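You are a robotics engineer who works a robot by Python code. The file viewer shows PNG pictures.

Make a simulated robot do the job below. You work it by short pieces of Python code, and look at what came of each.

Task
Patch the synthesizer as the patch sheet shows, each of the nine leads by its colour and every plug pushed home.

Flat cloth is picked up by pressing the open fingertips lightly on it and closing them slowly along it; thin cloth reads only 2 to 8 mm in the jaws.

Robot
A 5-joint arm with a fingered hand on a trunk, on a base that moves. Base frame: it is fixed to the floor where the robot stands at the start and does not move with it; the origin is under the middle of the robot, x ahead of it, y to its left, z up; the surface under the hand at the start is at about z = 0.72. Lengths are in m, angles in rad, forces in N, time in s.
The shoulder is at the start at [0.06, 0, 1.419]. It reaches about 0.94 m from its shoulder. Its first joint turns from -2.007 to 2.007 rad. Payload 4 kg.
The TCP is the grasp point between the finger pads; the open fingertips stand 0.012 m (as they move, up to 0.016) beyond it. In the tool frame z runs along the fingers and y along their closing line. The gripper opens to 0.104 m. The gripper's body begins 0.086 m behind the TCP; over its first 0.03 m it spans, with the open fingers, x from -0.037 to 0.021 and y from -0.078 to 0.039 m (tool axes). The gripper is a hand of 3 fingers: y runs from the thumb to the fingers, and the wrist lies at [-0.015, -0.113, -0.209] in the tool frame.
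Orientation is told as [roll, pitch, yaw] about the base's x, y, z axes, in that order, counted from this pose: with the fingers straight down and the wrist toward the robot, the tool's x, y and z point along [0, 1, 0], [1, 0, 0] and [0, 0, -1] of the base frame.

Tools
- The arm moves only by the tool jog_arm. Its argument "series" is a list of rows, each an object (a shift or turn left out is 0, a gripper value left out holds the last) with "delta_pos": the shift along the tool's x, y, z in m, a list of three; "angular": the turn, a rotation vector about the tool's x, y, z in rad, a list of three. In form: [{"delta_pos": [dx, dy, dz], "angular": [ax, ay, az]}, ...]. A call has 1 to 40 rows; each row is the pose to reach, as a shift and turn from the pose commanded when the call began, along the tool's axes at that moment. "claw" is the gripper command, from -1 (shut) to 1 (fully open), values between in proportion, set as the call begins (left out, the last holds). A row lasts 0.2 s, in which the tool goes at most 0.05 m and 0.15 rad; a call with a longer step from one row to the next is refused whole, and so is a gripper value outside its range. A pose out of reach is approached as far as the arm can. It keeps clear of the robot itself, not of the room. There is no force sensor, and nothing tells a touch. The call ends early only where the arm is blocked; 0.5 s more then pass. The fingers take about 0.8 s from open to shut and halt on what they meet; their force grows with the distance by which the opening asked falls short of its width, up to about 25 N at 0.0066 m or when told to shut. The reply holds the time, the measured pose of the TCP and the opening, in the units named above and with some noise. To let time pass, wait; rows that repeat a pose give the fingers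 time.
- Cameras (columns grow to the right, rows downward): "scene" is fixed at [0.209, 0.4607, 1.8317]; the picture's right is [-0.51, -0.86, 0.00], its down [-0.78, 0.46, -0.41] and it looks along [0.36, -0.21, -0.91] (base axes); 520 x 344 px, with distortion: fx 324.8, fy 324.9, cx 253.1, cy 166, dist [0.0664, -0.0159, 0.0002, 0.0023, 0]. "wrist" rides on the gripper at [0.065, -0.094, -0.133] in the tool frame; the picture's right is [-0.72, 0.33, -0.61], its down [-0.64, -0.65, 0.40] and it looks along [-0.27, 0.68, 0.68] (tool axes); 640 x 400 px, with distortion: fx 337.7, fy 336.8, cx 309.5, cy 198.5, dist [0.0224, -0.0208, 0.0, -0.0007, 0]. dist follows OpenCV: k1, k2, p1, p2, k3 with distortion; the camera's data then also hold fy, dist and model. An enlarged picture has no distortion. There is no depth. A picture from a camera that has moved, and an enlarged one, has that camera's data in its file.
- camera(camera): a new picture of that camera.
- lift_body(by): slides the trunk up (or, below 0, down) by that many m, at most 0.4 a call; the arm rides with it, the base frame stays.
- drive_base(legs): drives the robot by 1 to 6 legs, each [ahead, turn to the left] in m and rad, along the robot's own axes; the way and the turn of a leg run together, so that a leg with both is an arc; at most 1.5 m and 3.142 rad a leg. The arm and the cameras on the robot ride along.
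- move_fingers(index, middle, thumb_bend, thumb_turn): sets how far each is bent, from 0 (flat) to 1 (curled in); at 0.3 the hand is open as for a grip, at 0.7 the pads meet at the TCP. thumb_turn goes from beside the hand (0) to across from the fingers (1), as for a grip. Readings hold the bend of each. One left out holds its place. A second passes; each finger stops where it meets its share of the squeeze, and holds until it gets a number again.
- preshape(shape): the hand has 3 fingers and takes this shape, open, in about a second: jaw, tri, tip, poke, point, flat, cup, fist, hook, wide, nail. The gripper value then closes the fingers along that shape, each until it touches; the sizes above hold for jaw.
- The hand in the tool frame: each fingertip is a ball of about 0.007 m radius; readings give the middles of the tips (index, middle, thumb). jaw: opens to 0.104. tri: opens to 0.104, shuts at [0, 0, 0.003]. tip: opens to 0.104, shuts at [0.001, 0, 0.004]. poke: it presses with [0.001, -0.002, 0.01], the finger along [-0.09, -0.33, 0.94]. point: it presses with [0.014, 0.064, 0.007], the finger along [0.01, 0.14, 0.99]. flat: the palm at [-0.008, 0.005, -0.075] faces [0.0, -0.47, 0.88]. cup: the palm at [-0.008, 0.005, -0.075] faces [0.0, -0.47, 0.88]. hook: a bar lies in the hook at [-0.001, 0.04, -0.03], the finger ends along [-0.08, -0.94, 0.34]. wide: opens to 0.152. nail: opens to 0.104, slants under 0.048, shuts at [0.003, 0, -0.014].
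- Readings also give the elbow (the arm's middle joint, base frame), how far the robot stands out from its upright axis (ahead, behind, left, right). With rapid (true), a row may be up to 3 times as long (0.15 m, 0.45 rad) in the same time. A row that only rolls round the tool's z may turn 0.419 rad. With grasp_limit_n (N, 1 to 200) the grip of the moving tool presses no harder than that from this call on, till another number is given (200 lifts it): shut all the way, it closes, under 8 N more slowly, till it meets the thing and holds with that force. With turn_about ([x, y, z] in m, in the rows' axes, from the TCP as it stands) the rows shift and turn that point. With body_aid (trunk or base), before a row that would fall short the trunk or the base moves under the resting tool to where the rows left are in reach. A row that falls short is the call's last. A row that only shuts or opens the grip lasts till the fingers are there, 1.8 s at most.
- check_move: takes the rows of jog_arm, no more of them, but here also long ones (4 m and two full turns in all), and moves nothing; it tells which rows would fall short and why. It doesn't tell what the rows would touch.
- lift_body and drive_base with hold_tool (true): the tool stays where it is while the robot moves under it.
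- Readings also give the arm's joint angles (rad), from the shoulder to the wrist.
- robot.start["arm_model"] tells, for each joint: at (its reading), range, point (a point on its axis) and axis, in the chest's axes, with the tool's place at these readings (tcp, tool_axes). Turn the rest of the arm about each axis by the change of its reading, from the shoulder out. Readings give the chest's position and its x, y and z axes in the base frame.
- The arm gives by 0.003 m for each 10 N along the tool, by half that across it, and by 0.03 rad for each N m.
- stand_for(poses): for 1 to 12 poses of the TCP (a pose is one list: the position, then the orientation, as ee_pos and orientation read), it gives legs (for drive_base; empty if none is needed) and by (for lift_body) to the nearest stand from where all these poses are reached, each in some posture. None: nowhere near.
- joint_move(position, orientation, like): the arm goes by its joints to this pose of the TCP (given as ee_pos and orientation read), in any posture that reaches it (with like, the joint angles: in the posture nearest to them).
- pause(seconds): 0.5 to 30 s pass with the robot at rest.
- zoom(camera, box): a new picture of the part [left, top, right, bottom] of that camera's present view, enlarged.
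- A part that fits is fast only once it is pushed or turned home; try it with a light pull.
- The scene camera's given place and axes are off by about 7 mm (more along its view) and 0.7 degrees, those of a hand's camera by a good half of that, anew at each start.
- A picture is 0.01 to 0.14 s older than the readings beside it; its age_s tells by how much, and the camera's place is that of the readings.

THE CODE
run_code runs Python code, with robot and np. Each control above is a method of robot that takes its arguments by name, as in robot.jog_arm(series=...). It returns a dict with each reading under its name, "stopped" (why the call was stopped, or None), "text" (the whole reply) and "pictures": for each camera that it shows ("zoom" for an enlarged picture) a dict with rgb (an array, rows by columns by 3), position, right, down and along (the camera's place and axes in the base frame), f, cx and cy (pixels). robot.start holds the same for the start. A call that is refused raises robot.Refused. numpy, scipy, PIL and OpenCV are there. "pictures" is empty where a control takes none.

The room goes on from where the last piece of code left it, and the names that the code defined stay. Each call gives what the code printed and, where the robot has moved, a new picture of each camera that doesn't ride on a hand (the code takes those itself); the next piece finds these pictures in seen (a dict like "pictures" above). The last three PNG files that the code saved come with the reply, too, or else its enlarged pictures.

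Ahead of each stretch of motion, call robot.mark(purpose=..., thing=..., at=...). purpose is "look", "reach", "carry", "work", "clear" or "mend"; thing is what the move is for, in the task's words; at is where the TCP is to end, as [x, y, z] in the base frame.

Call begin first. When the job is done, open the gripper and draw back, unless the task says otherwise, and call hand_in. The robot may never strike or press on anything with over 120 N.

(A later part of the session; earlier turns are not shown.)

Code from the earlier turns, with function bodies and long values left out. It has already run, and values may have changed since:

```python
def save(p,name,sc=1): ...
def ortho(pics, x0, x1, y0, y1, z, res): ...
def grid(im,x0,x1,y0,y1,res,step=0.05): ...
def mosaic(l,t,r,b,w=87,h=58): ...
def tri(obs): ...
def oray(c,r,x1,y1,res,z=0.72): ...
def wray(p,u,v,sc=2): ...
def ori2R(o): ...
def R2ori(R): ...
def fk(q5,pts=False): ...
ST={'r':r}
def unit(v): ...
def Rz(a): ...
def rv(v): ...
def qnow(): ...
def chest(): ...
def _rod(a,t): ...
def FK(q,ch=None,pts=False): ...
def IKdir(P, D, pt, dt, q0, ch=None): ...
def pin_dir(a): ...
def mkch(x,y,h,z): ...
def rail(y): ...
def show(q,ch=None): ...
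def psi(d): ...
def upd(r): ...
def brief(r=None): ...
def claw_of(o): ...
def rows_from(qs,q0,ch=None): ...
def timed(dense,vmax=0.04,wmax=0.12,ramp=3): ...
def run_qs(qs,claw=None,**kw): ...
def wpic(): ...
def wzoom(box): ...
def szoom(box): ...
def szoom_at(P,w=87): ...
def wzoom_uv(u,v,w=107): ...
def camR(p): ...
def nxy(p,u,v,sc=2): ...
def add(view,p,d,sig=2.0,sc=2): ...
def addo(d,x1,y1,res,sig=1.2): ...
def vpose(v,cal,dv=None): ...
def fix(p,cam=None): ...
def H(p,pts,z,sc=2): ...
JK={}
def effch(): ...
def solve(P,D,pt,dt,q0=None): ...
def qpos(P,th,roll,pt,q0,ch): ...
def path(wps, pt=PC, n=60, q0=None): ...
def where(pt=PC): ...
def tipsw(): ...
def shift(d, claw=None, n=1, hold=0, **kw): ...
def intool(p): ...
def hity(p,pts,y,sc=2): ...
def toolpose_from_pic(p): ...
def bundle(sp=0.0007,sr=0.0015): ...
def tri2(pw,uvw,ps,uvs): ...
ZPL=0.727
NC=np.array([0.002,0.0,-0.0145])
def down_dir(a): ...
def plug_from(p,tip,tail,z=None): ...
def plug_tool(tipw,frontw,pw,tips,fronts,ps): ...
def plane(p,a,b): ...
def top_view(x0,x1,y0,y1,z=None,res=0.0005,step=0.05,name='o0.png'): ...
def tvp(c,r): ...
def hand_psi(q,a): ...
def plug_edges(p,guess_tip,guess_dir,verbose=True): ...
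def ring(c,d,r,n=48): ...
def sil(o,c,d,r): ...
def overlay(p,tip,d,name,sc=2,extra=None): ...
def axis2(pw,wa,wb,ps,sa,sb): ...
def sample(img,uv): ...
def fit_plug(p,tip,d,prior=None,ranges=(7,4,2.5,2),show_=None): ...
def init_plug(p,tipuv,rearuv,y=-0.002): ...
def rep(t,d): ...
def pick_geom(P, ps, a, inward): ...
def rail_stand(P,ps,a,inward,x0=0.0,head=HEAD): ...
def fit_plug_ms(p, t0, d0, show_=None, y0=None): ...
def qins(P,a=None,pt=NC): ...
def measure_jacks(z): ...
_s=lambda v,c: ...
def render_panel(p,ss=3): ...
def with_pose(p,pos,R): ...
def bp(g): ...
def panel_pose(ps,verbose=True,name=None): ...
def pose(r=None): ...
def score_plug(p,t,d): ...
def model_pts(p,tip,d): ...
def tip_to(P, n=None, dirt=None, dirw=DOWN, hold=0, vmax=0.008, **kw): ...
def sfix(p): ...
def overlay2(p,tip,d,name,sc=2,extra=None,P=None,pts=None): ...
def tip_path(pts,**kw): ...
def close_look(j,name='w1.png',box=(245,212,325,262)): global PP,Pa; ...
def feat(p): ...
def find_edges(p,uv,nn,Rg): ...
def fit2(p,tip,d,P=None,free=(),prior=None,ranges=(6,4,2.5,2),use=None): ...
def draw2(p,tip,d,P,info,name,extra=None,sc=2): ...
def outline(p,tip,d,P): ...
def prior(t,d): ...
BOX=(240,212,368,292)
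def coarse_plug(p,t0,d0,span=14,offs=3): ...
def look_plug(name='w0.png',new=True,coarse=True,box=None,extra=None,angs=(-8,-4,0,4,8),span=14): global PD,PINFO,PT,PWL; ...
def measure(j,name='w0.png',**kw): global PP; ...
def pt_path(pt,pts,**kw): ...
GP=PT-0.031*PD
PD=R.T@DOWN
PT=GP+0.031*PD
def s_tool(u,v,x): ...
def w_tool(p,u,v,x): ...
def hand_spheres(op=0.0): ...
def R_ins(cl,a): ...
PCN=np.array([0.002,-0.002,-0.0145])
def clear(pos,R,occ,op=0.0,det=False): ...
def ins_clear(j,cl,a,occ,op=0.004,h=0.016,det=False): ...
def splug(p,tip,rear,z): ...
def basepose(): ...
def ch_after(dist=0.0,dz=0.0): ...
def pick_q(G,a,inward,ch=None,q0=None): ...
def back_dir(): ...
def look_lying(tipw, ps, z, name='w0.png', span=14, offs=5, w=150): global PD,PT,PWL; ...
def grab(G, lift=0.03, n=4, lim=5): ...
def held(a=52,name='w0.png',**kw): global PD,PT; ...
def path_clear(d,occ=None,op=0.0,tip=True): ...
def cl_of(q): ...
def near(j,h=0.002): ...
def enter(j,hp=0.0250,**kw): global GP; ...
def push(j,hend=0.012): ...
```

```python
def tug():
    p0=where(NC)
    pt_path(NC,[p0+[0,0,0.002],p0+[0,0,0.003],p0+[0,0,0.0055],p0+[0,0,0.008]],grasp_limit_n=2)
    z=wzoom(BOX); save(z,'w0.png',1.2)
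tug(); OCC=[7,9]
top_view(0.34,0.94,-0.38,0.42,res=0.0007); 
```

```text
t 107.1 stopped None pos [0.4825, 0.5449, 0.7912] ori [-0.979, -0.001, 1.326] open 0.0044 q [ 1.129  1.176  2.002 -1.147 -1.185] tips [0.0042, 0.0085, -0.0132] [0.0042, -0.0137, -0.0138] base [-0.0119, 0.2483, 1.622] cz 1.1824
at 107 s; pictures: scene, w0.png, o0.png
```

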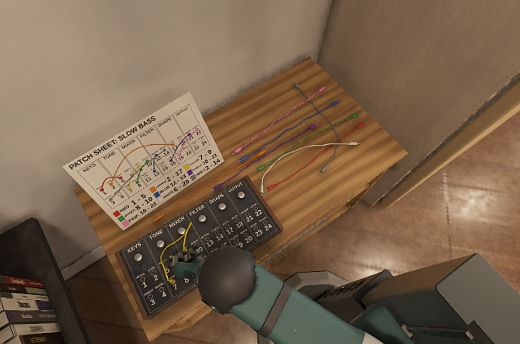

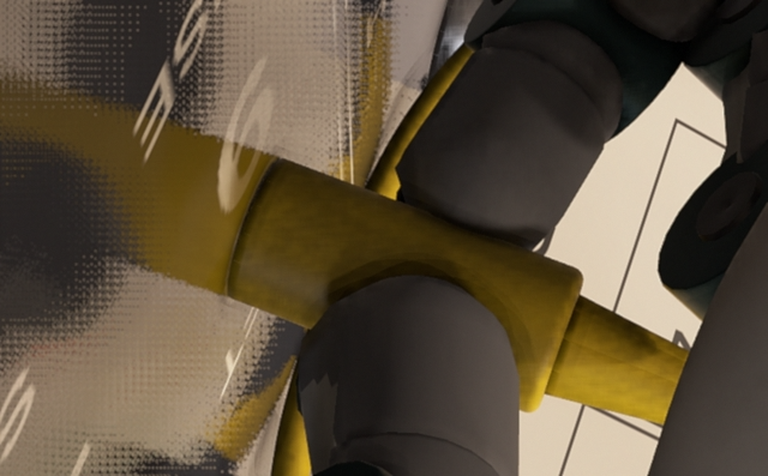

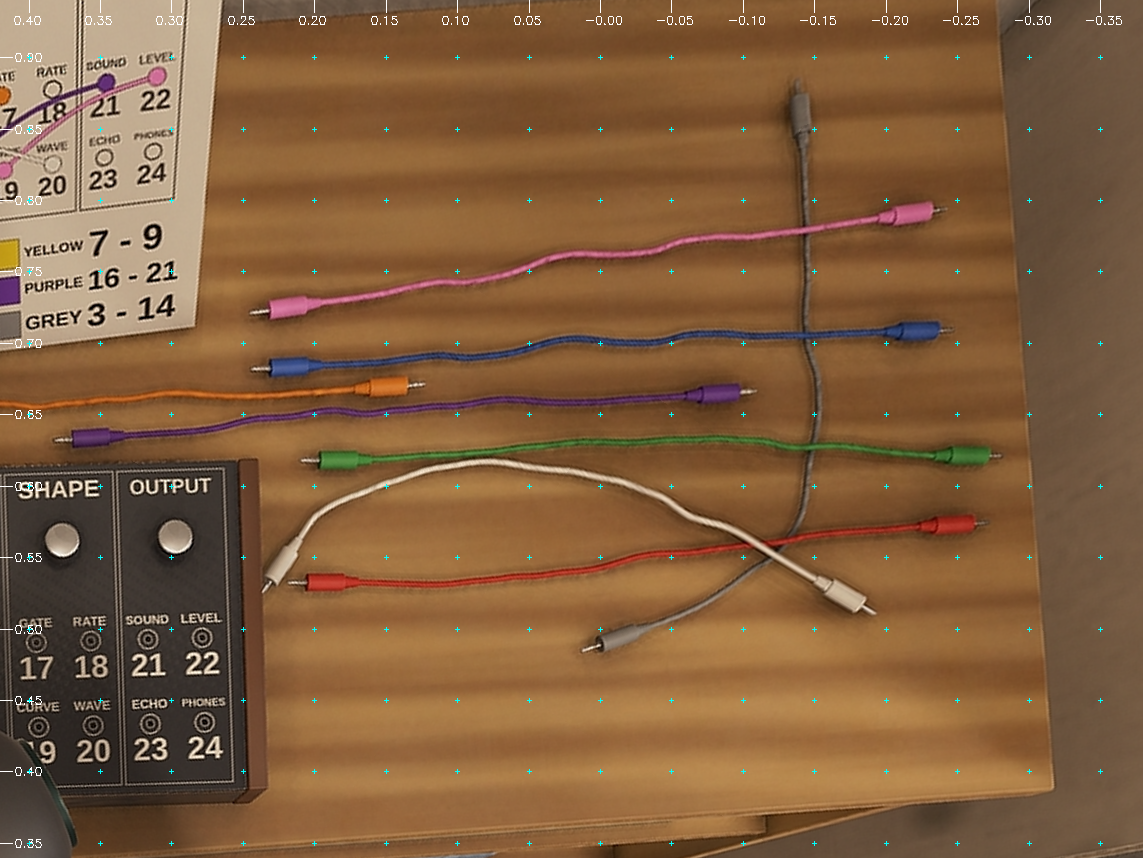

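```python
z=szoom_at([0.523,-0.172,0.727],w=50); save(z,'s0.png',2)
for a in (51,58,65):
    b,dd,phi,wr=rail_stand(np.array([0.528,-0.168,0.7275]),-124,a,True,x0=0.003,head=1.622); print(a,np.round(b,3),round(dd,3),round(np.degrees(phi),1),np.round(wr,3))
    for cz in (1.0,1.05,1.1,1.15,1.18):
        ch=mkch(b[0]-0.0026,b[1],1.62,cz)
        q,e,ps=pick_q([0.528,-0.168,0.7275],a,True,ch); q2,e2,_=pick_q([0.528,-0.168,0.85],a,True,ch); print('   ',cz,np.round(q,2),'%.4f %.1f'%(e,ps),np.round(q2,2),'%.4f'%e2)
```

```text
51 [ 0.016 -0.249] 0.689 5.9 [ 0.698 -0.119  0.868]
    1.0 [ 1.52  1.5   0.5   2.01 -2.22] 0.0381 -123.8 [ 1.52  1.16  0.79  2.01 -2.22] 0.0782
    1.05 [ 1.52  1.65  0.34  2.01 -2.22] 0.0486 -123.6 [ 1.52  1.3   0.69  2.01 -2.22] 0.0510
    1.1 [ 1.52  1.77  0.21  1.98 -2.23] 0.0755 -123.1 [ 1.52  1.43  0.56  2.01 -2.21] 0.0385
    1.15 [ 1.52  1.83  0.21  1.88 -2.24] 0.1174 -122.5 [ 1.52  1.58  0.41  2.01 -2.22] 0.0419
    1.18 [ 1.52  1.87  0.21  1.81 -2.25] 0.1456 -122.0 [ 1.52  1.67  0.31  2.01 -2.22] 0.0515
58 [ 0.014 -0.207] 0.677 1.1 [ 0.688 -0.134  0.884]
    1.0 [ 1.6   1.47  0.52  1.97 -2.34] 0.0000 -124.0 [ 1.6   1.16  0.77  2.01 -2.34] 0.0291
    1.05 [ 1.6   1.66  0.3   2.01 -2.34] 0.0067 -123.9 [ 1.6   1.3   0.66  2.01 -2.34] 0.0023
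    1.1 [ 1.6   1.76  0.21  1.95 -2.35] 0.0381 -123.5 [ 1.6   1.41  0.58  1.98 -2.34] 0.0000
    1.15 [ 1.6   1.82  0.21  1.85 -2.36] 0.0791 -123.0 [ 1.6   1.57  0.4   1.99 -2.34] 0.0000
    1.18 [ 1.6   1.86  0.21  1.78 -2.37] 0.1071 -122.5 [ 1.6   1.68  0.27  2.01 -2.34] 0.0104
65 [ 0.011 -0.155] 0.671 -4.7 [ 0.677 -0.15   0.897]
    1.0 [ 1.7   1.39  0.65  1.86 -2.48] 0.0000 -124.0 [ 1.7   1.16  0.74  2.   -2.48] 0.0000
    1.05 [ 1.7   1.54  0.5   1.86 -2.48] 0.0000 -124.0 [ 1.7   1.24  0.74  1.93 -2.48] 0.0000
    1.1 [ 1.7   1.75  0.21  1.92 -2.49] 0.0139 -123.8 [ 1.7   1.34  0.69  1.88 -2.48] 0.0000
    1.15 [ 1.7   1.81  0.21  1.82 -2.5 ] 0.0537 -123.2 [ 1.7   1.46  0.58  1.85 -2.48] 0.0000
    1.18 [ 1.7   1.85  0.21  1.76 -2.51] 0.0812 -122.8 [ 1.7   1.57  0.47  1.87 -2.48] 0.0000
at 107 s; pictures: s0.png
```

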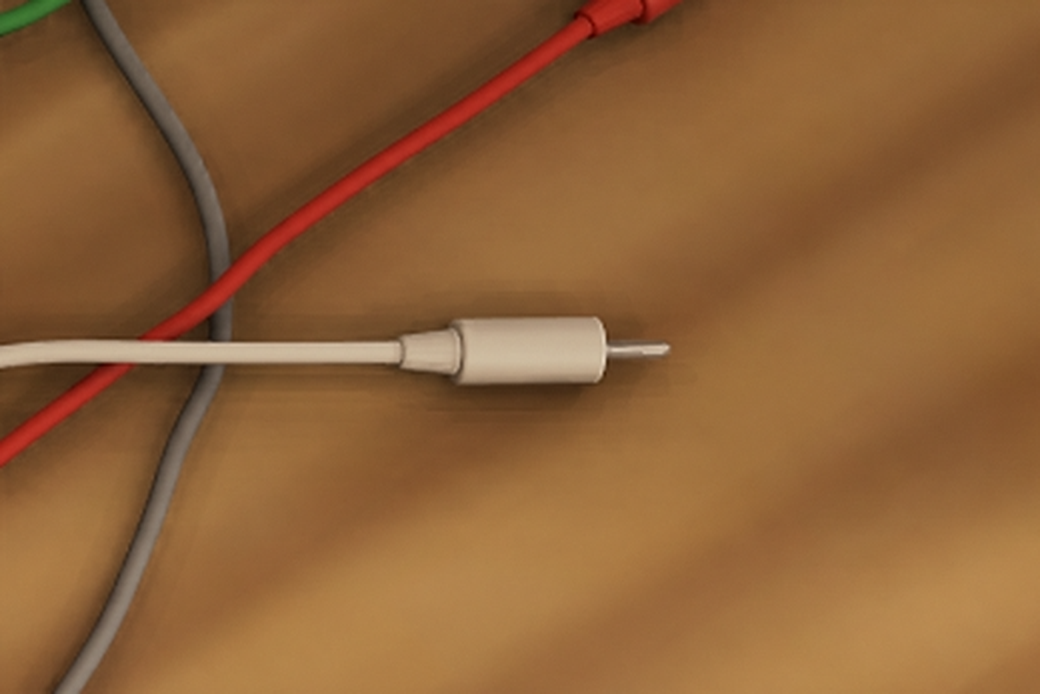

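```python
def splugd(p,tip,rear,z=ZPL):
    P=H(p,[tip,rear],z); d=unit(P[0]-P[1]); ps=np.degrees(np.arctan2(d[1],d[0]))
    print('tip',np.round(P[0],4),'psi %.1f len %.4f'%(ps,np.linalg.norm(P[0]-P[1]))); return P[0],ps
WT,WPS=splugd(z,(670,349),(452,351))
WG=WT-0.031*psi(WPS)
def base_after(legs,b=None):
    x,y,h=basepose() if b is None else b
    for s,t in legs:
        if abs(t)<1e-6: x+=s*np.cos(h);y+=s*np.sin(h)
        else: x+=s/t*(np.sin(h+t)-np.sin(h)); y+=-s/t*(np.cos(h+t)-np.cos(h))
        h+=t
    return np.array([x,y,h])
def ch_legs(legs,dz=0.0):
    c,C=effch(); b0=basepose(); b1=base_after(legs); Rr=Rz(b1[2]-b0[2])
    return np.r_[b1[:2],0]+Rr@(c-np.r_[b0[:2],0])+[0,0,dz],Rr@C
for legs in ([[-0.44,0.0]],[[-0.44,0.06]],[[-0.46,0.06]]):
    print(legs,np.round(base_after(legs),3))
    for dz in (-0.16,-0.14,-0.12):
        for a in (58,60,62):
            ch=ch_legs(legs,dz); q,e,ps=pick_q(WG,a,True,ch); q2,e2,_=pick_q(WG-0.02*psi(WPS)+[0,0,0.03],a,True,ch)
            print('  ',dz,a,np.round(q,2),'%.4f %.1f'%(e,ps),np.round(q2,2),'%.4f'%e2)
```

```text
tip [ 0.5096 -0.1934  0.727 ] psi -120.4 len 0.0396
[[-0.44, 0.0]] [ 0.011 -0.191  1.622]
   -0.16 58 [ 1.63  1.53  0.46  1.97 -2.34] 0.0000 -125.5 [ 1.6   1.49  0.46  2.01 -2.34] 0.0113
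   -0.16 60 [ 1.63  1.48  0.55  1.91 -2.38] 0.0000 -124.0 [ 1.6   1.48  0.48  2.   -2.38] 0.0000
   -0.16 62 [ 1.63  1.44  0.62  1.86 -2.42] 0.0000 -122.4 [ 1.6   1.43  0.56  1.94 -2.42] 0.0000
   -0.14 58 [ 1.63  1.63  0.33  2.01 -2.34] 0.0005 -125.5 [ 1.6   1.55  0.4   2.01 -2.34] 0.0138
   -0.14 60 [ 1.63  1.55  0.47  1.92 -2.38] 0.0000 -124.0 [ 1.6   1.55  0.39  2.01 -2.38] 0.0002
   -0.14 62 [ 1.63  1.5   0.56  1.87 -2.42] 0.0000 -122.4 [ 1.6   1.49  0.5   1.94 -2.42] 0.0000
   -0.12 58 [ 1.63  1.69  0.26  2.01 -2.34] 0.0100 -125.4 [ 1.6   1.61  0.33  2.01 -2.34] 0.0189
   -0.12 60 [ 1.63  1.66  0.32  1.97 -2.38] 0.0000 -124.0 [ 1.6   1.61  0.33  2.01 -2.38] 0.0059
   -0.12 62 [ 1.63  1.58  0.47  1.88 -2.42] 0.0000 -122.4 [ 1.6   1.56  0.41  1.95 -2.42] 0.0000
[[-0.44, 0.06]] [ 0.024 -0.19   1.682]
   -0.16 58 [ 1.69  1.45  0.62  1.89 -2.34] 0.0000 -125.6 [ 1.66  1.44  0.57  1.96 -2.34] 0.0000
   -0.16 60 [ 1.69  1.42  0.69  1.84 -2.38] 0.0000 -124.1 [ 1.66  1.4   0.64  1.91 -2.38] 0.0000
   -0.16 62 [ 1.69  1.39  0.74  1.8  -2.42] 0.0000 -122.5 [ 1.66  1.36  0.69  1.87 -2.42] 0.0000
   -0.14 58 [ 1.69  1.52  0.56  1.89 -2.34] 0.0000 -125.6 [ 1.66  1.5   0.51  1.96 -2.34] 0.0000
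   -0.14 60 [ 1.69  1.47  0.63  1.84 -2.38] 0.0000 -124.1 [ 1.66  1.45  0.59  1.91 -2.38] 0.0000
   -0.14 62 [ 1.69  1.44  0.69  1.8  -2.42] 0.0000 -122.5 [ 1.66  1.41  0.65  1.86 -2.42] 0.0000
   -0.12 58 [ 1.69  1.59  0.47  1.91 -2.34] 0.0000 -125.6 [ 1.66  1.57  0.42  1.98 -2.34] 0.0000
   -0.12 60 [ 1.69  1.54  0.56  1.85 -2.38] 0.0000 -124.1 [ 1.66  1.51  0.52  1.91 -2.38] 0.0000
   -0.12 62 [ 1.69  1.5   0.63  1.8  -2.42] 0.0000 -122.5 [ 1.66  1.47  0.6   1.86 -2.42] 0.0000
[[-0.46, 0.06]] [ 0.025 -0.21   1.682]
   -0.16 58 [ 1.65  1.44  0.66  1.87 -2.34] 0.0000 -123.4 [ 1.62  1.42  0.6   1.95 -2.34] 0.0000
   -0.16 60 [ 1.65  1.4   0.72  1.83 -2.38] 0.0000 -121.8 [ 1.62  1.38  0.66  1.9  -2.38] 0.0000
   -0.16 62 [ 1.65  1.37  0.77  1.79 -2.42] 0.0000 -120.2 [ 1.62  1.35  0.72  1.86 -2.42] 0.0000
   -0.14 58 [ 1.65  1.5   0.6   1.87 -2.34] 0.0000 -123.4 [ 1.62  1.48  0.54  1.95 -2.34] 0.0000
   -0.14 60 [ 1.65  1.46  0.67  1.83 -2.38] 0.0000 -121.8 [ 1.62  1.44  0.62  1.9  -2.38] 0.0000
   -0.14 62 [ 1.65  1.42  0.72  1.78 -2.42] 0.0000 -120.2 [ 1.62  1.4   0.68  1.85 -2.42] 0.0000
   -0.12 58 [ 1.65  1.57  0.52  1.88 -2.34] 0.0000 -123.4 [ 1.62  1.55  0.46  1.96 -2.34] 0.0000
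   -0.12 60 [ 1.65  1.52  0.6   1.83 -2.38] 0.0000 -121.8 [ 1.62  1.5   0.56  1.9  -2.38] 0.0000
   -0.12 62 [ 1.65  1.48  0.66  1.78 -2.42] 0.0000 -120.2 [ 1.62  1.46  0.63  1.85 -2.42] 0.0000
at 107 s; pictures: none, as the robot has not moved
```

```python
def release(wps,thing,op=0.023,back=0.022,up=0.012):
    q0=qnow(); th0,ro0=q0[1:4].sum(),q0[4]; p0=where(NC); b=back_dir()
    d=path([(p0+b*back+[0,0,up],th0,ro0),(p0+b*0.05+[0,0,0.06],th0+0.2,ro0-0.03)]+wps,pt=NC); path_clear(d[2:],op=0.005)
    robot.mark(purpose='clear',thing=thing,at=[float(v) for v in FK(d[-1],effch())[0]])
    return run_qs(np.vstack([q0,q0,timed(d)]),claw=claw_of(op),grasp_limit_n=5)
def drive(legs,**kw):
    upd(robot.drive_base(legs=[[float(a),float(b)] for a,b in legs],**kw)); brief()
def fl(v): return [float(x) for x in v]
release([(np.array([0.41,0.47,0.925]),np.pi,-1.7)],'yellow plug in jack 9',op=0.024)
robot.mark(purpose='reach',thing='white lead, right-hand plug',at=fl(WG))
drive([[-0.48,0.04]])
```

```text
least clearance (np.float64(0.0074), 9, 0) lowest tip 0.0020
t 111.2 stopped None pos [0.4158, 0.4626, 0.9157] ori [0.002, 0.647, 2.132] open 0.0246 q [ 1.197  0.668  1.885  0.592 -1.705] tips [0.0027, 0.0198, -0.0148] [0.0018, -0.0199, -0.0156] base [-0.0119, 0.2482, 1.622] cz 1.1825
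t 113.9 stopped None pos [0.4408, -0.0132, 0.9147] ori [0.0, 0.644, 2.161] open 0.0246 q [ 1.197  0.668  1.885  0.59  -1.703] tips [0.0027, 0.0198, -0.0148] [0.0018, -0.0199, -0.0156] base [0.0208, -0.2408, 1.653] cz 1.1813
at 114 s; pictures: scene
```

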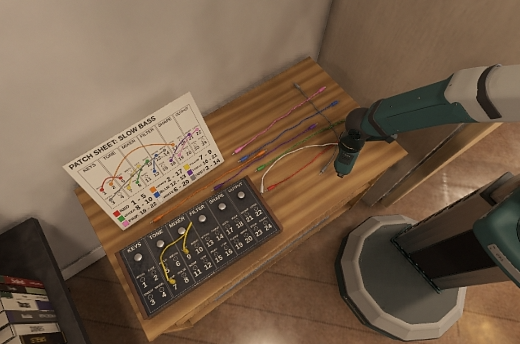

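```python
def best_a(G,ps,inward,ch=None,lo=48,hi=72):
    out=[]
    for a in np.arange(lo,hi+.1,1.0):
        q,e,p=pick_q(G,a,inward,ch)
        if e<1e-4: out.append((abs((p-ps+180)%360-180),a,p,q))
    out.sort(key=lambda o:o[0]); return out[0]
ch=ch_legs([], -0.15)
err,a,p_,qg=best_a(WG,WPS,True,ch); print(err,a,p_,np.round(qg,2))
a=max(a,58)
qh,e,ps=pick_q(WG-0.016*psi(WPS)+[0,0,0.022],a,True,ch); print(np.round(qh,2),e,ps)
d=np.linspace(qnow(),qh,40); print([np.round(FK(q,effch())[0],2).tolist() for q in d[::8]])
run_qs(timed(d))
upd(robot.lift_body(by=-0.15)); brief()
print(where(NC),WG)
WT2,WPS2,c,dd=look_lying(WT,WPS,ZPL)
```

```text
0.32305972389085014 57.0 -120.74687220925998 [ 1.56  1.52  0.53  1.93 -2.32]
[ 1.54  1.5   0.5   1.97 -2.33] 9.281464485866309e-13 -118.57774984186497
[[0.44, -0.01, 0.91], [0.48, -0.03, 0.9], [0.51, -0.06, 0.89], [0.53, -0.09, 0.89], [0.54, -0.13, 0.88]]
t 116.4 stopped None pos [0.5337, -0.1576, 0.8866] ori [0.561, 0.0, 2.64] open 0.0246 q [ 1.539  1.51   0.478  1.983 -2.335] tips [0.0027, 0.0198, -0.0148] [0.0018, -0.0199, -0.0156] base [0.0207, -0.2404, 1.653] cz 1.1816
t 118.6 stopped None pos [0.5322, -0.1586, 0.7363] ori [0.562, -0.001, 2.64] open 0.0246 q [ 1.539  1.52   0.466  1.984 -2.334] tips [0.0027, 0.0198, -0.0148] [0.0018, -0.0199, -0.0156] base [0.0207, -0.2404, 1.653] cz 1.0336
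[ 0.53511316 -0.15331537  0.74963552] [ 0.52532832 -0.1666255   0.727     ]
tip [0.0279 0.0013 0.0288] a 52.7 yaw 1.1 tau -17.1 rb 5.99 [43, 18, 15, 0, 4, 7, 7, 3] alts [(69, -14.2, -0.8), (66, -14.9, 4.6), (65, -16.2, 4.8), (64, -18.1, 0.3), (64, -18.2, 0.3)]
free fit: centre [ 0.5257 -0.1688  0.7292] psi -119.8 pitch -5.1 | on plane [ 0.5244 -0.1685  0.727 ] psi -116.6
at 119 s; pictures: scene, w0.png
```

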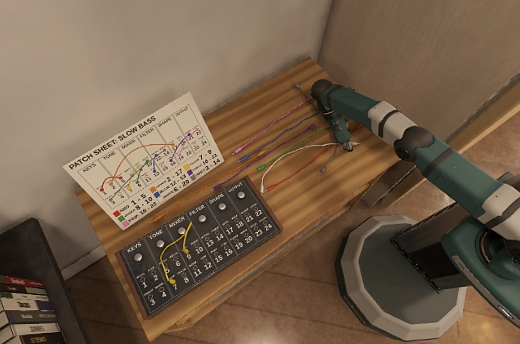

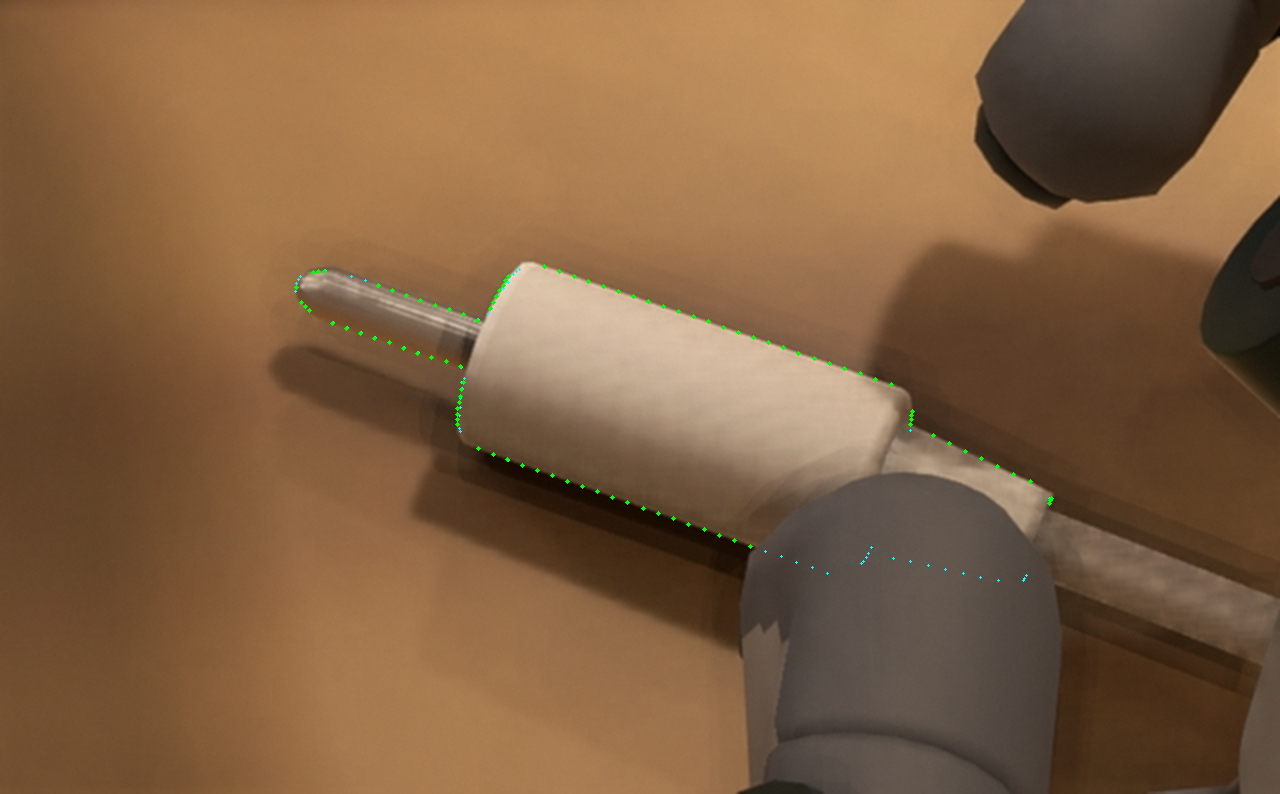

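```python
G=np.array([0.5253,-0.1687,0.7284])-0.004*psi(-120); G[2]=0.7285
grab(G,lift=0.025)
held(a=56)
```

```text
t 119.6 stopped None pos [0.5237, -0.1705, 0.715] ori [0.56, -0.001, 2.619] open 0.0245 q [ 1.56   1.51   0.55   1.911 -2.335] tips [0.0027, 0.0198, -0.0148] [0.0018, -0.0199, -0.0156] base [0.0207, -0.2404, 1.653] cz 1.0336
down at [ 0.5267 -0.1653  0.7283]
t 121.3 stopped None pos [0.5238, -0.1705, 0.7148] ori [0.56, -0.001, 2.619] open 0.0067 q [ 1.56   1.51   0.55   1.911 -2.335] tips [0.0046, 0.006, -0.0125] [0.0019, -0.0157, -0.0152] base [0.0207, -0.2404, 1.653] cz 1.0335
t 122.7 stopped None pos [0.523, -0.17, 0.7406] ori [0.56, -0.001, 2.619] open 0.0061 q [ 1.562  1.435  0.627  1.909 -2.337] tips [0.0037, 0.0065, -0.013] [0.0018, -0.015, -0.0142] base [0.0207, -0.2404, 1.653] cz 1.0335
tip [ 0.027  -0.0057  0.004 ] a 56.2 yaw -3.9 tau -8.2 rb 5.99 [32, 20, 16, 0, 5, 9, 14, 0] alts [(61, -8.4, 0.1), (60, -8.4, 0.1), (60, -10.0, 0.4), (60, -8.2, 0.1), (57, -9.1, -1.1)]
pinch to tip 31.3 mm, axis off the pinch [-0.9 -1.6  1.2]
at 123 s; pictures: scene, w0.png
```

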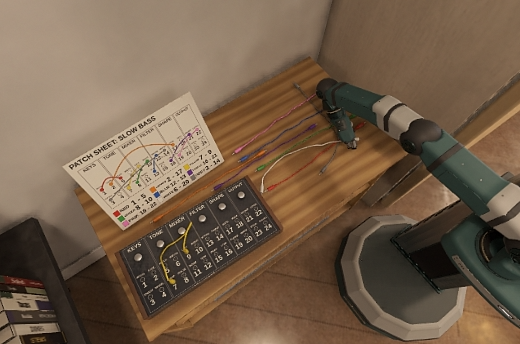

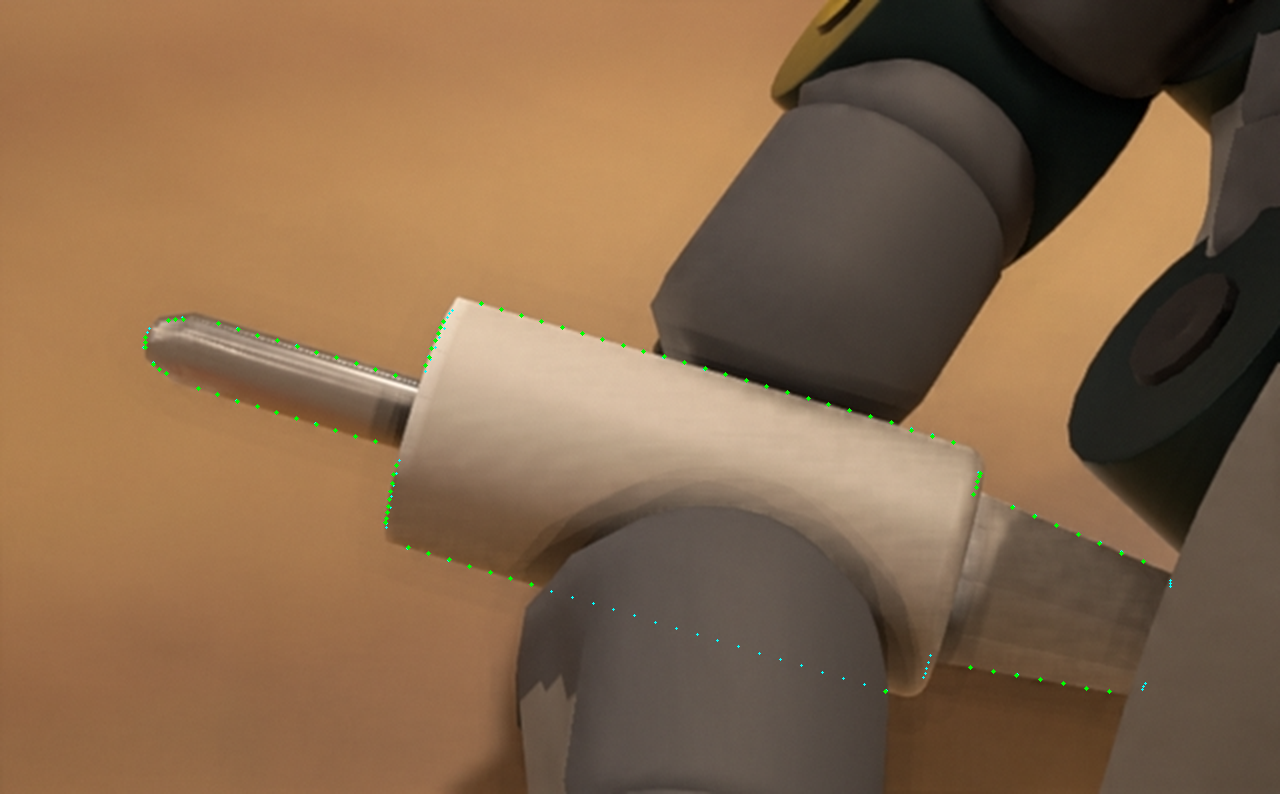

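```python
p0=where(NC); q0=qnow()
d=path([(p0+[-0.015,0.04,0.07],q0[1:4].sum()-0.2,q0[4]+0.1),(np.array([0.515,0.0,0.95]),3.4,-1.95),(np.array([0.51,0.13,1.09]),np.pi,-1.6)],pt=NC)
for q in d[::10]: p,R=FK(q,effch()); print(np.round(p+R@NC,3),np.round(-R@PD,2),np.round(q,2))
legs=[[0.40,-0.035]]; pe,Re=FK(d[-1],effch()); print(base_after(legs),IKdir(pe,Re[:,0],np.zeros(3),np.array([1.,0,0]),d[-1],ch_legs(legs)))
robot.mark(purpose='carry',thing='white plug to jack 6',at=fl(JK[6]+[0.012,0,0.03]))
run_qs(timed(d),grasp_limit_n=14)
s1=robot.camera(camera='scene')['pictures']['scene']; save(s1,'s1.png',2)
drive(legs,hold_tool=True)
held(a=60,span=20)
```

```text
[ 0.526 -0.165  0.754] [0.44 0.9  0.03] [ 1.56  1.44  0.63  1.91 -2.34]
[ 0.511 -0.129  0.818] [0.42 0.9  0.08] [ 1.49  1.07  1.1   1.62 -2.25]
[ 0.512 -0.08   0.874] [0.4  0.91 0.13] [ 1.39  0.88  1.23  1.51 -2.13]
[ 0.515 -0.024  0.926] [0.39 0.9  0.2 ] [ 1.29  0.76  1.26  1.45 -2.01]
[0.515 0.03  0.981] [0.39 0.88 0.27] [ 1.2   0.68  1.2   1.44 -1.88]
[0.513 0.082 1.038] [0.41 0.85 0.34] [ 1.12  0.66  1.08  1.49 -1.73]
[-0.00516209  0.15874261  1.618     ] (array([ 1.72873296,  0.39351439,  1.33920815,  1.40879724, -2.31636682]), np.float64(3.988566976698138e-09))
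t 126.2 stopped None pos [0.5157, 0.123, 1.0762] ori [-0.004, 0.645, 2.204] open 0.0033 q [ 1.047  0.688  0.878  1.573 -1.602] tips [0.0037, 0.0065, -0.013] [0.0032, -0.0137, -0.0155] base [0.0207, -0.2404, 1.653] cz 1.0335
t 135.2 stopped None pos [0.5144, 0.1432, 1.0764] ori [-0.002, 0.649, 2.21] open 0.0032 q [ 1.73   0.389  1.347  1.4   -2.316] tips [0.0037, 0.0065, -0.013] [0.002, -0.0137, -0.0146] base [-0.0077, 0.1743, 1.62] cz 1.0348
tip [ 0.0296 -0.0047 -0.0001] a 66.0 yaw -2.3 tau -1.1 rb 6.00 [24, 20, 20, 0, 10, 6, 13, 4] alts [(69, -0.8, -0.2), (69, -0.9, -0.2), (68, -3.0, 0.1), (68, -1.1, -0.2), (63, 0.0, 0.6)]
pinch to tip 31.1 mm, axis off the pinch [-0.8 -1.5  1.7]
at 135 s; pictures: scene, s1.png, w0.png
```

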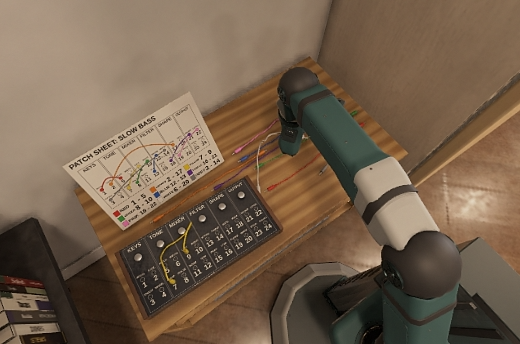

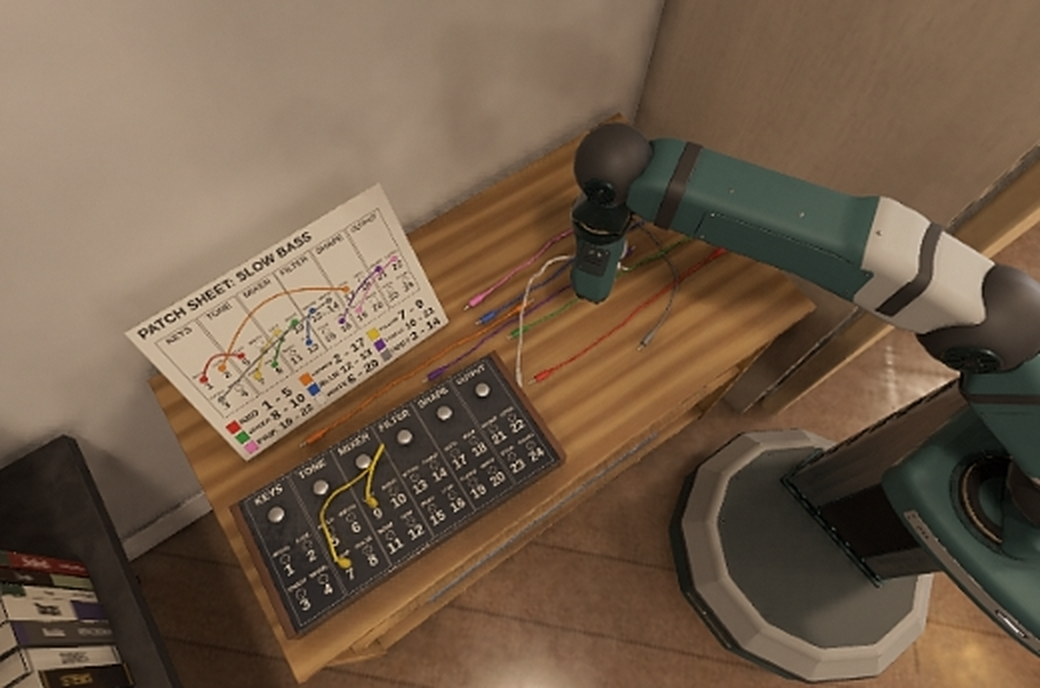

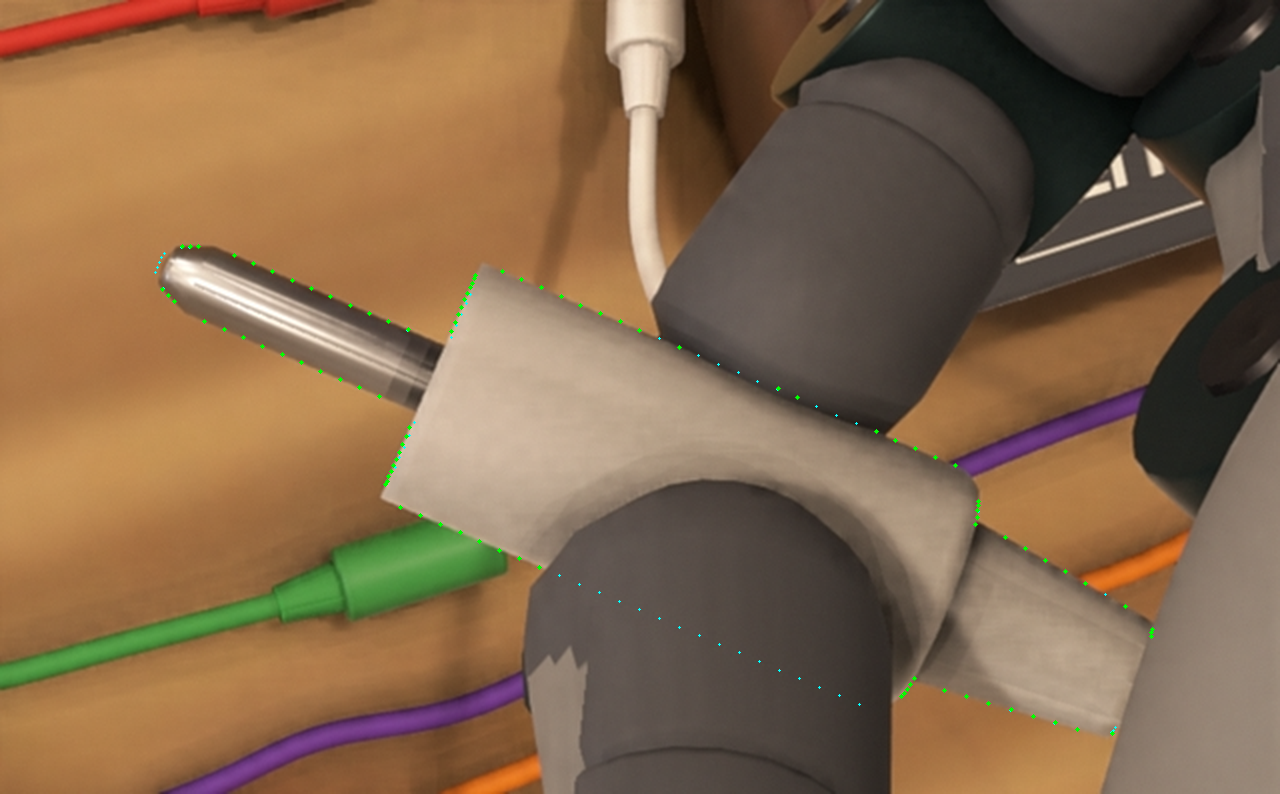

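```python
p0=where(NC); q0=qnow(); print(p0,q0)
d=path([(np.array([0.495,0.165,1.18]),2.98,-2.2),(np.array([0.455,0.22,1.215]),2.85,-2.03),(np.array([0.395,0.285,1.205]),2.8,-1.82)],pt=NC)
for q in list(d[::12])+[d[-1]]: p,R=FK(q,effch()); print(np.round(p+R@NC,3),np.round(-R@PD,2),np.round(q,2))
run_qs(timed(d,vmax=0.03,ramp=4))
s1=szoom_at([0.43,0.33,0.9],w=170); save(s1,'s1.png',2)
w=wpic(); save(w,'w0.png',2)
```

```text
[0.50754502 0.14902109 1.08794877] [ 1.73   0.389  1.347  1.4   -2.316]
[0.508 0.149 1.088] [0.57 0.77 0.3 ] [ 1.73  0.39  1.35  1.4  -2.32]
[0.503 0.155 1.149] [0.57 0.74 0.35] [ 1.72  0.31  1.29  1.44 -2.26]
[0.491 0.171 1.189] [0.58 0.71 0.4 ] [ 1.69  0.22  1.31  1.43 -2.18]
[0.462 0.211 1.214] [0.56 0.68 0.47] [ 1.61  0.08  1.43  1.36 -2.06]
[0.43  0.249 1.214] [0.56 0.64 0.52] [ 1.52 -0.04  1.56  1.3  -1.94]
[0.395 0.285 1.205] [0.56 0.61 0.56] [ 1.43 -0.14  1.69  1.25 -1.82]
t 138.2 stopped None pos [0.4056, 0.2773, 1.1954] ori [-0.424, 0.685, 1.749] open 0.0027 q [ 1.431 -0.134  1.688  1.251 -1.82 ] tips [0.0043, 0.0071, -0.0121] [0.0022, -0.0125, -0.0155] base [-0.0077, 0.1741, 1.62] cz 1.0345
at 139 s; pictures: scene, s1.png, w0.png
```

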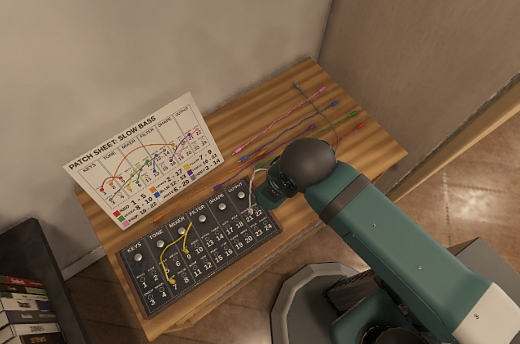

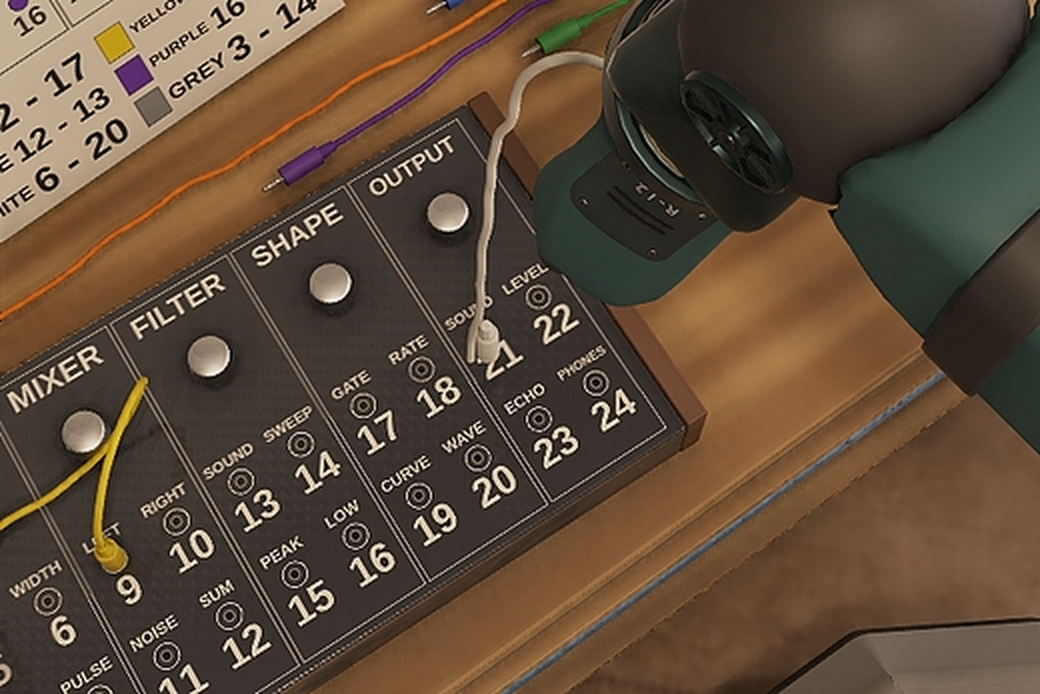

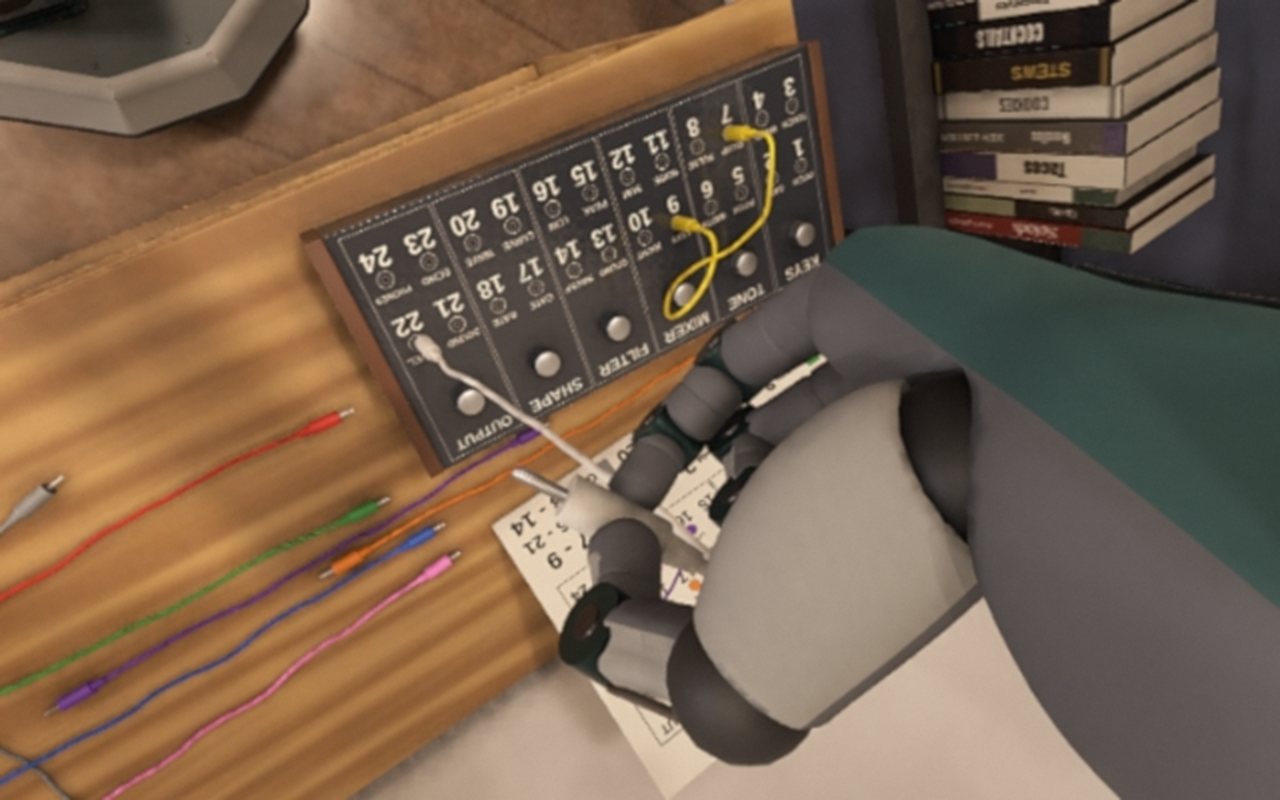

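```python
print(tri2(w,(424,345),s1,(487,345)))
s2=szoom_at([0.45,0.335,0.85],w=87); w2=wzoom([160,130,288,210]); save(s2,'s1.png',2); save(w2,'w0.png',2)
```

```text
(array([0.50946272, 0.30629277, 0.66646873]), np.float64(0.01012685690680173))
at 144 s; pictures: s1.png, w0.png
```

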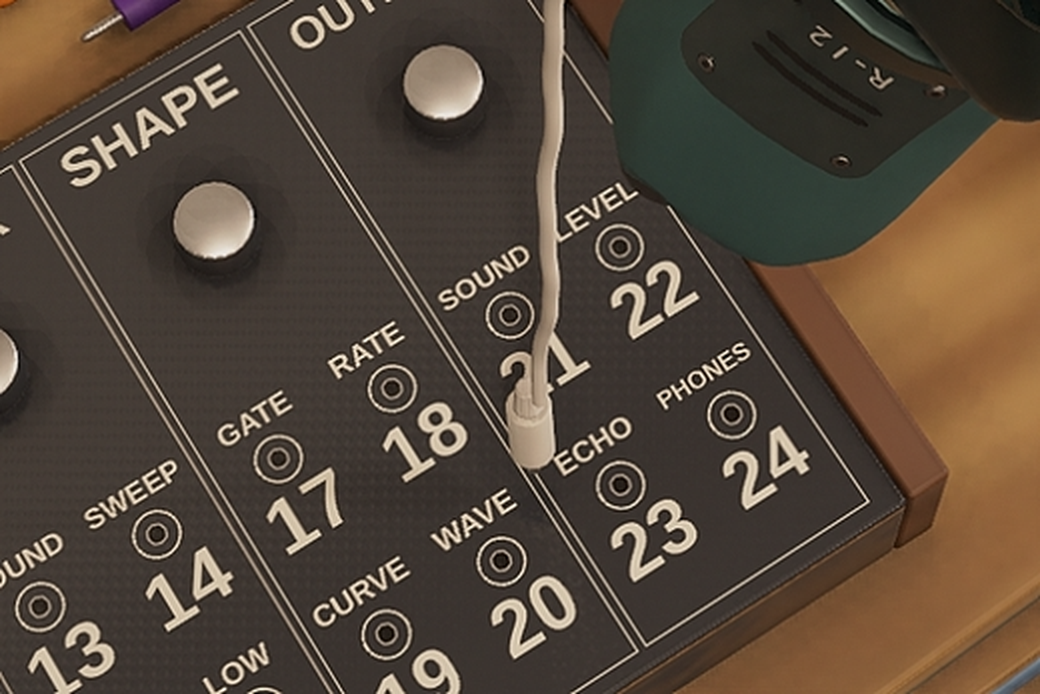

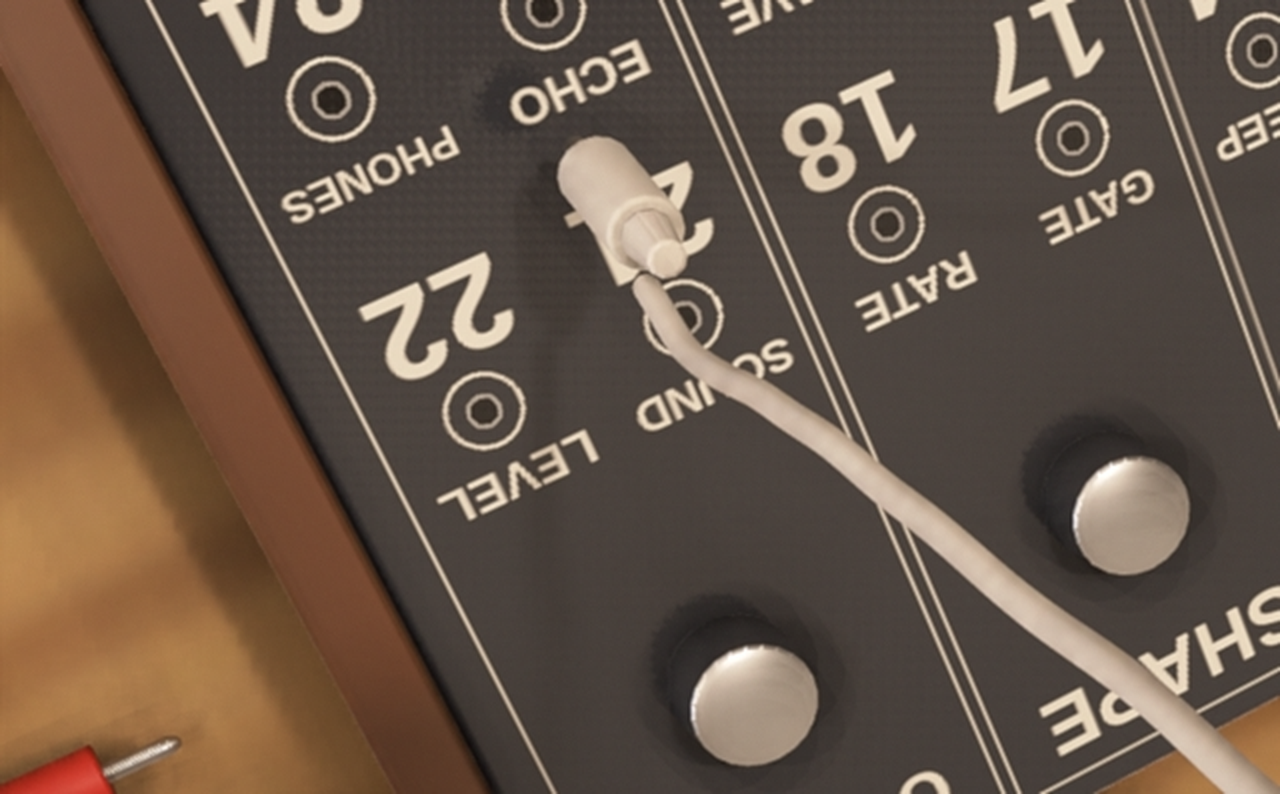

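```python
d=path([(np.array([0.385,0.29,1.17]),2.8,-1.8),(np.array([0.41,0.335,1.125]),2.75,-1.68),(np.array([0.44,0.37,1.07]),2.6,-1.55)],pt=NC)
run_qs(timed(d,vmax=0.02,ramp=3))
s1=szoom_at([0.45,0.38,0.85],w=130); save(s1,'s1.png',2)
```

```text
t 150.3 stopped None pos [0.4507, 0.3626, 1.0604] ori [-0.639, 0.533, 1.531] open 0.0032 q [ 1.279 -0.024  1.995  0.63  -1.552] tips [0.005, 0.0066, -0.0119] [0.0022, -0.0138, -0.0144] base [-0.0077, 0.1741, 1.62] cz 1.0345
at 150 s; pictures: scene, s1.png
```

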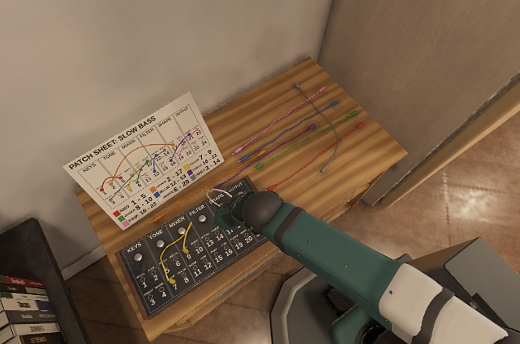

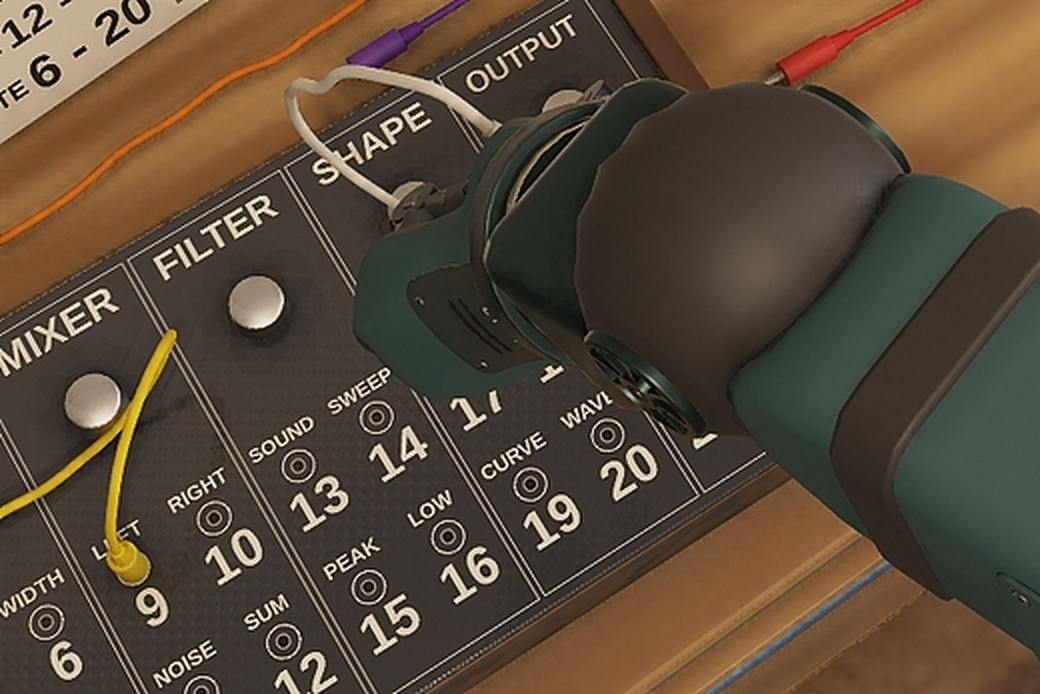

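```python
w=wpic(); save(w,'w0.png',2)
```

```text
at 150 s; pictures: w0.png
```

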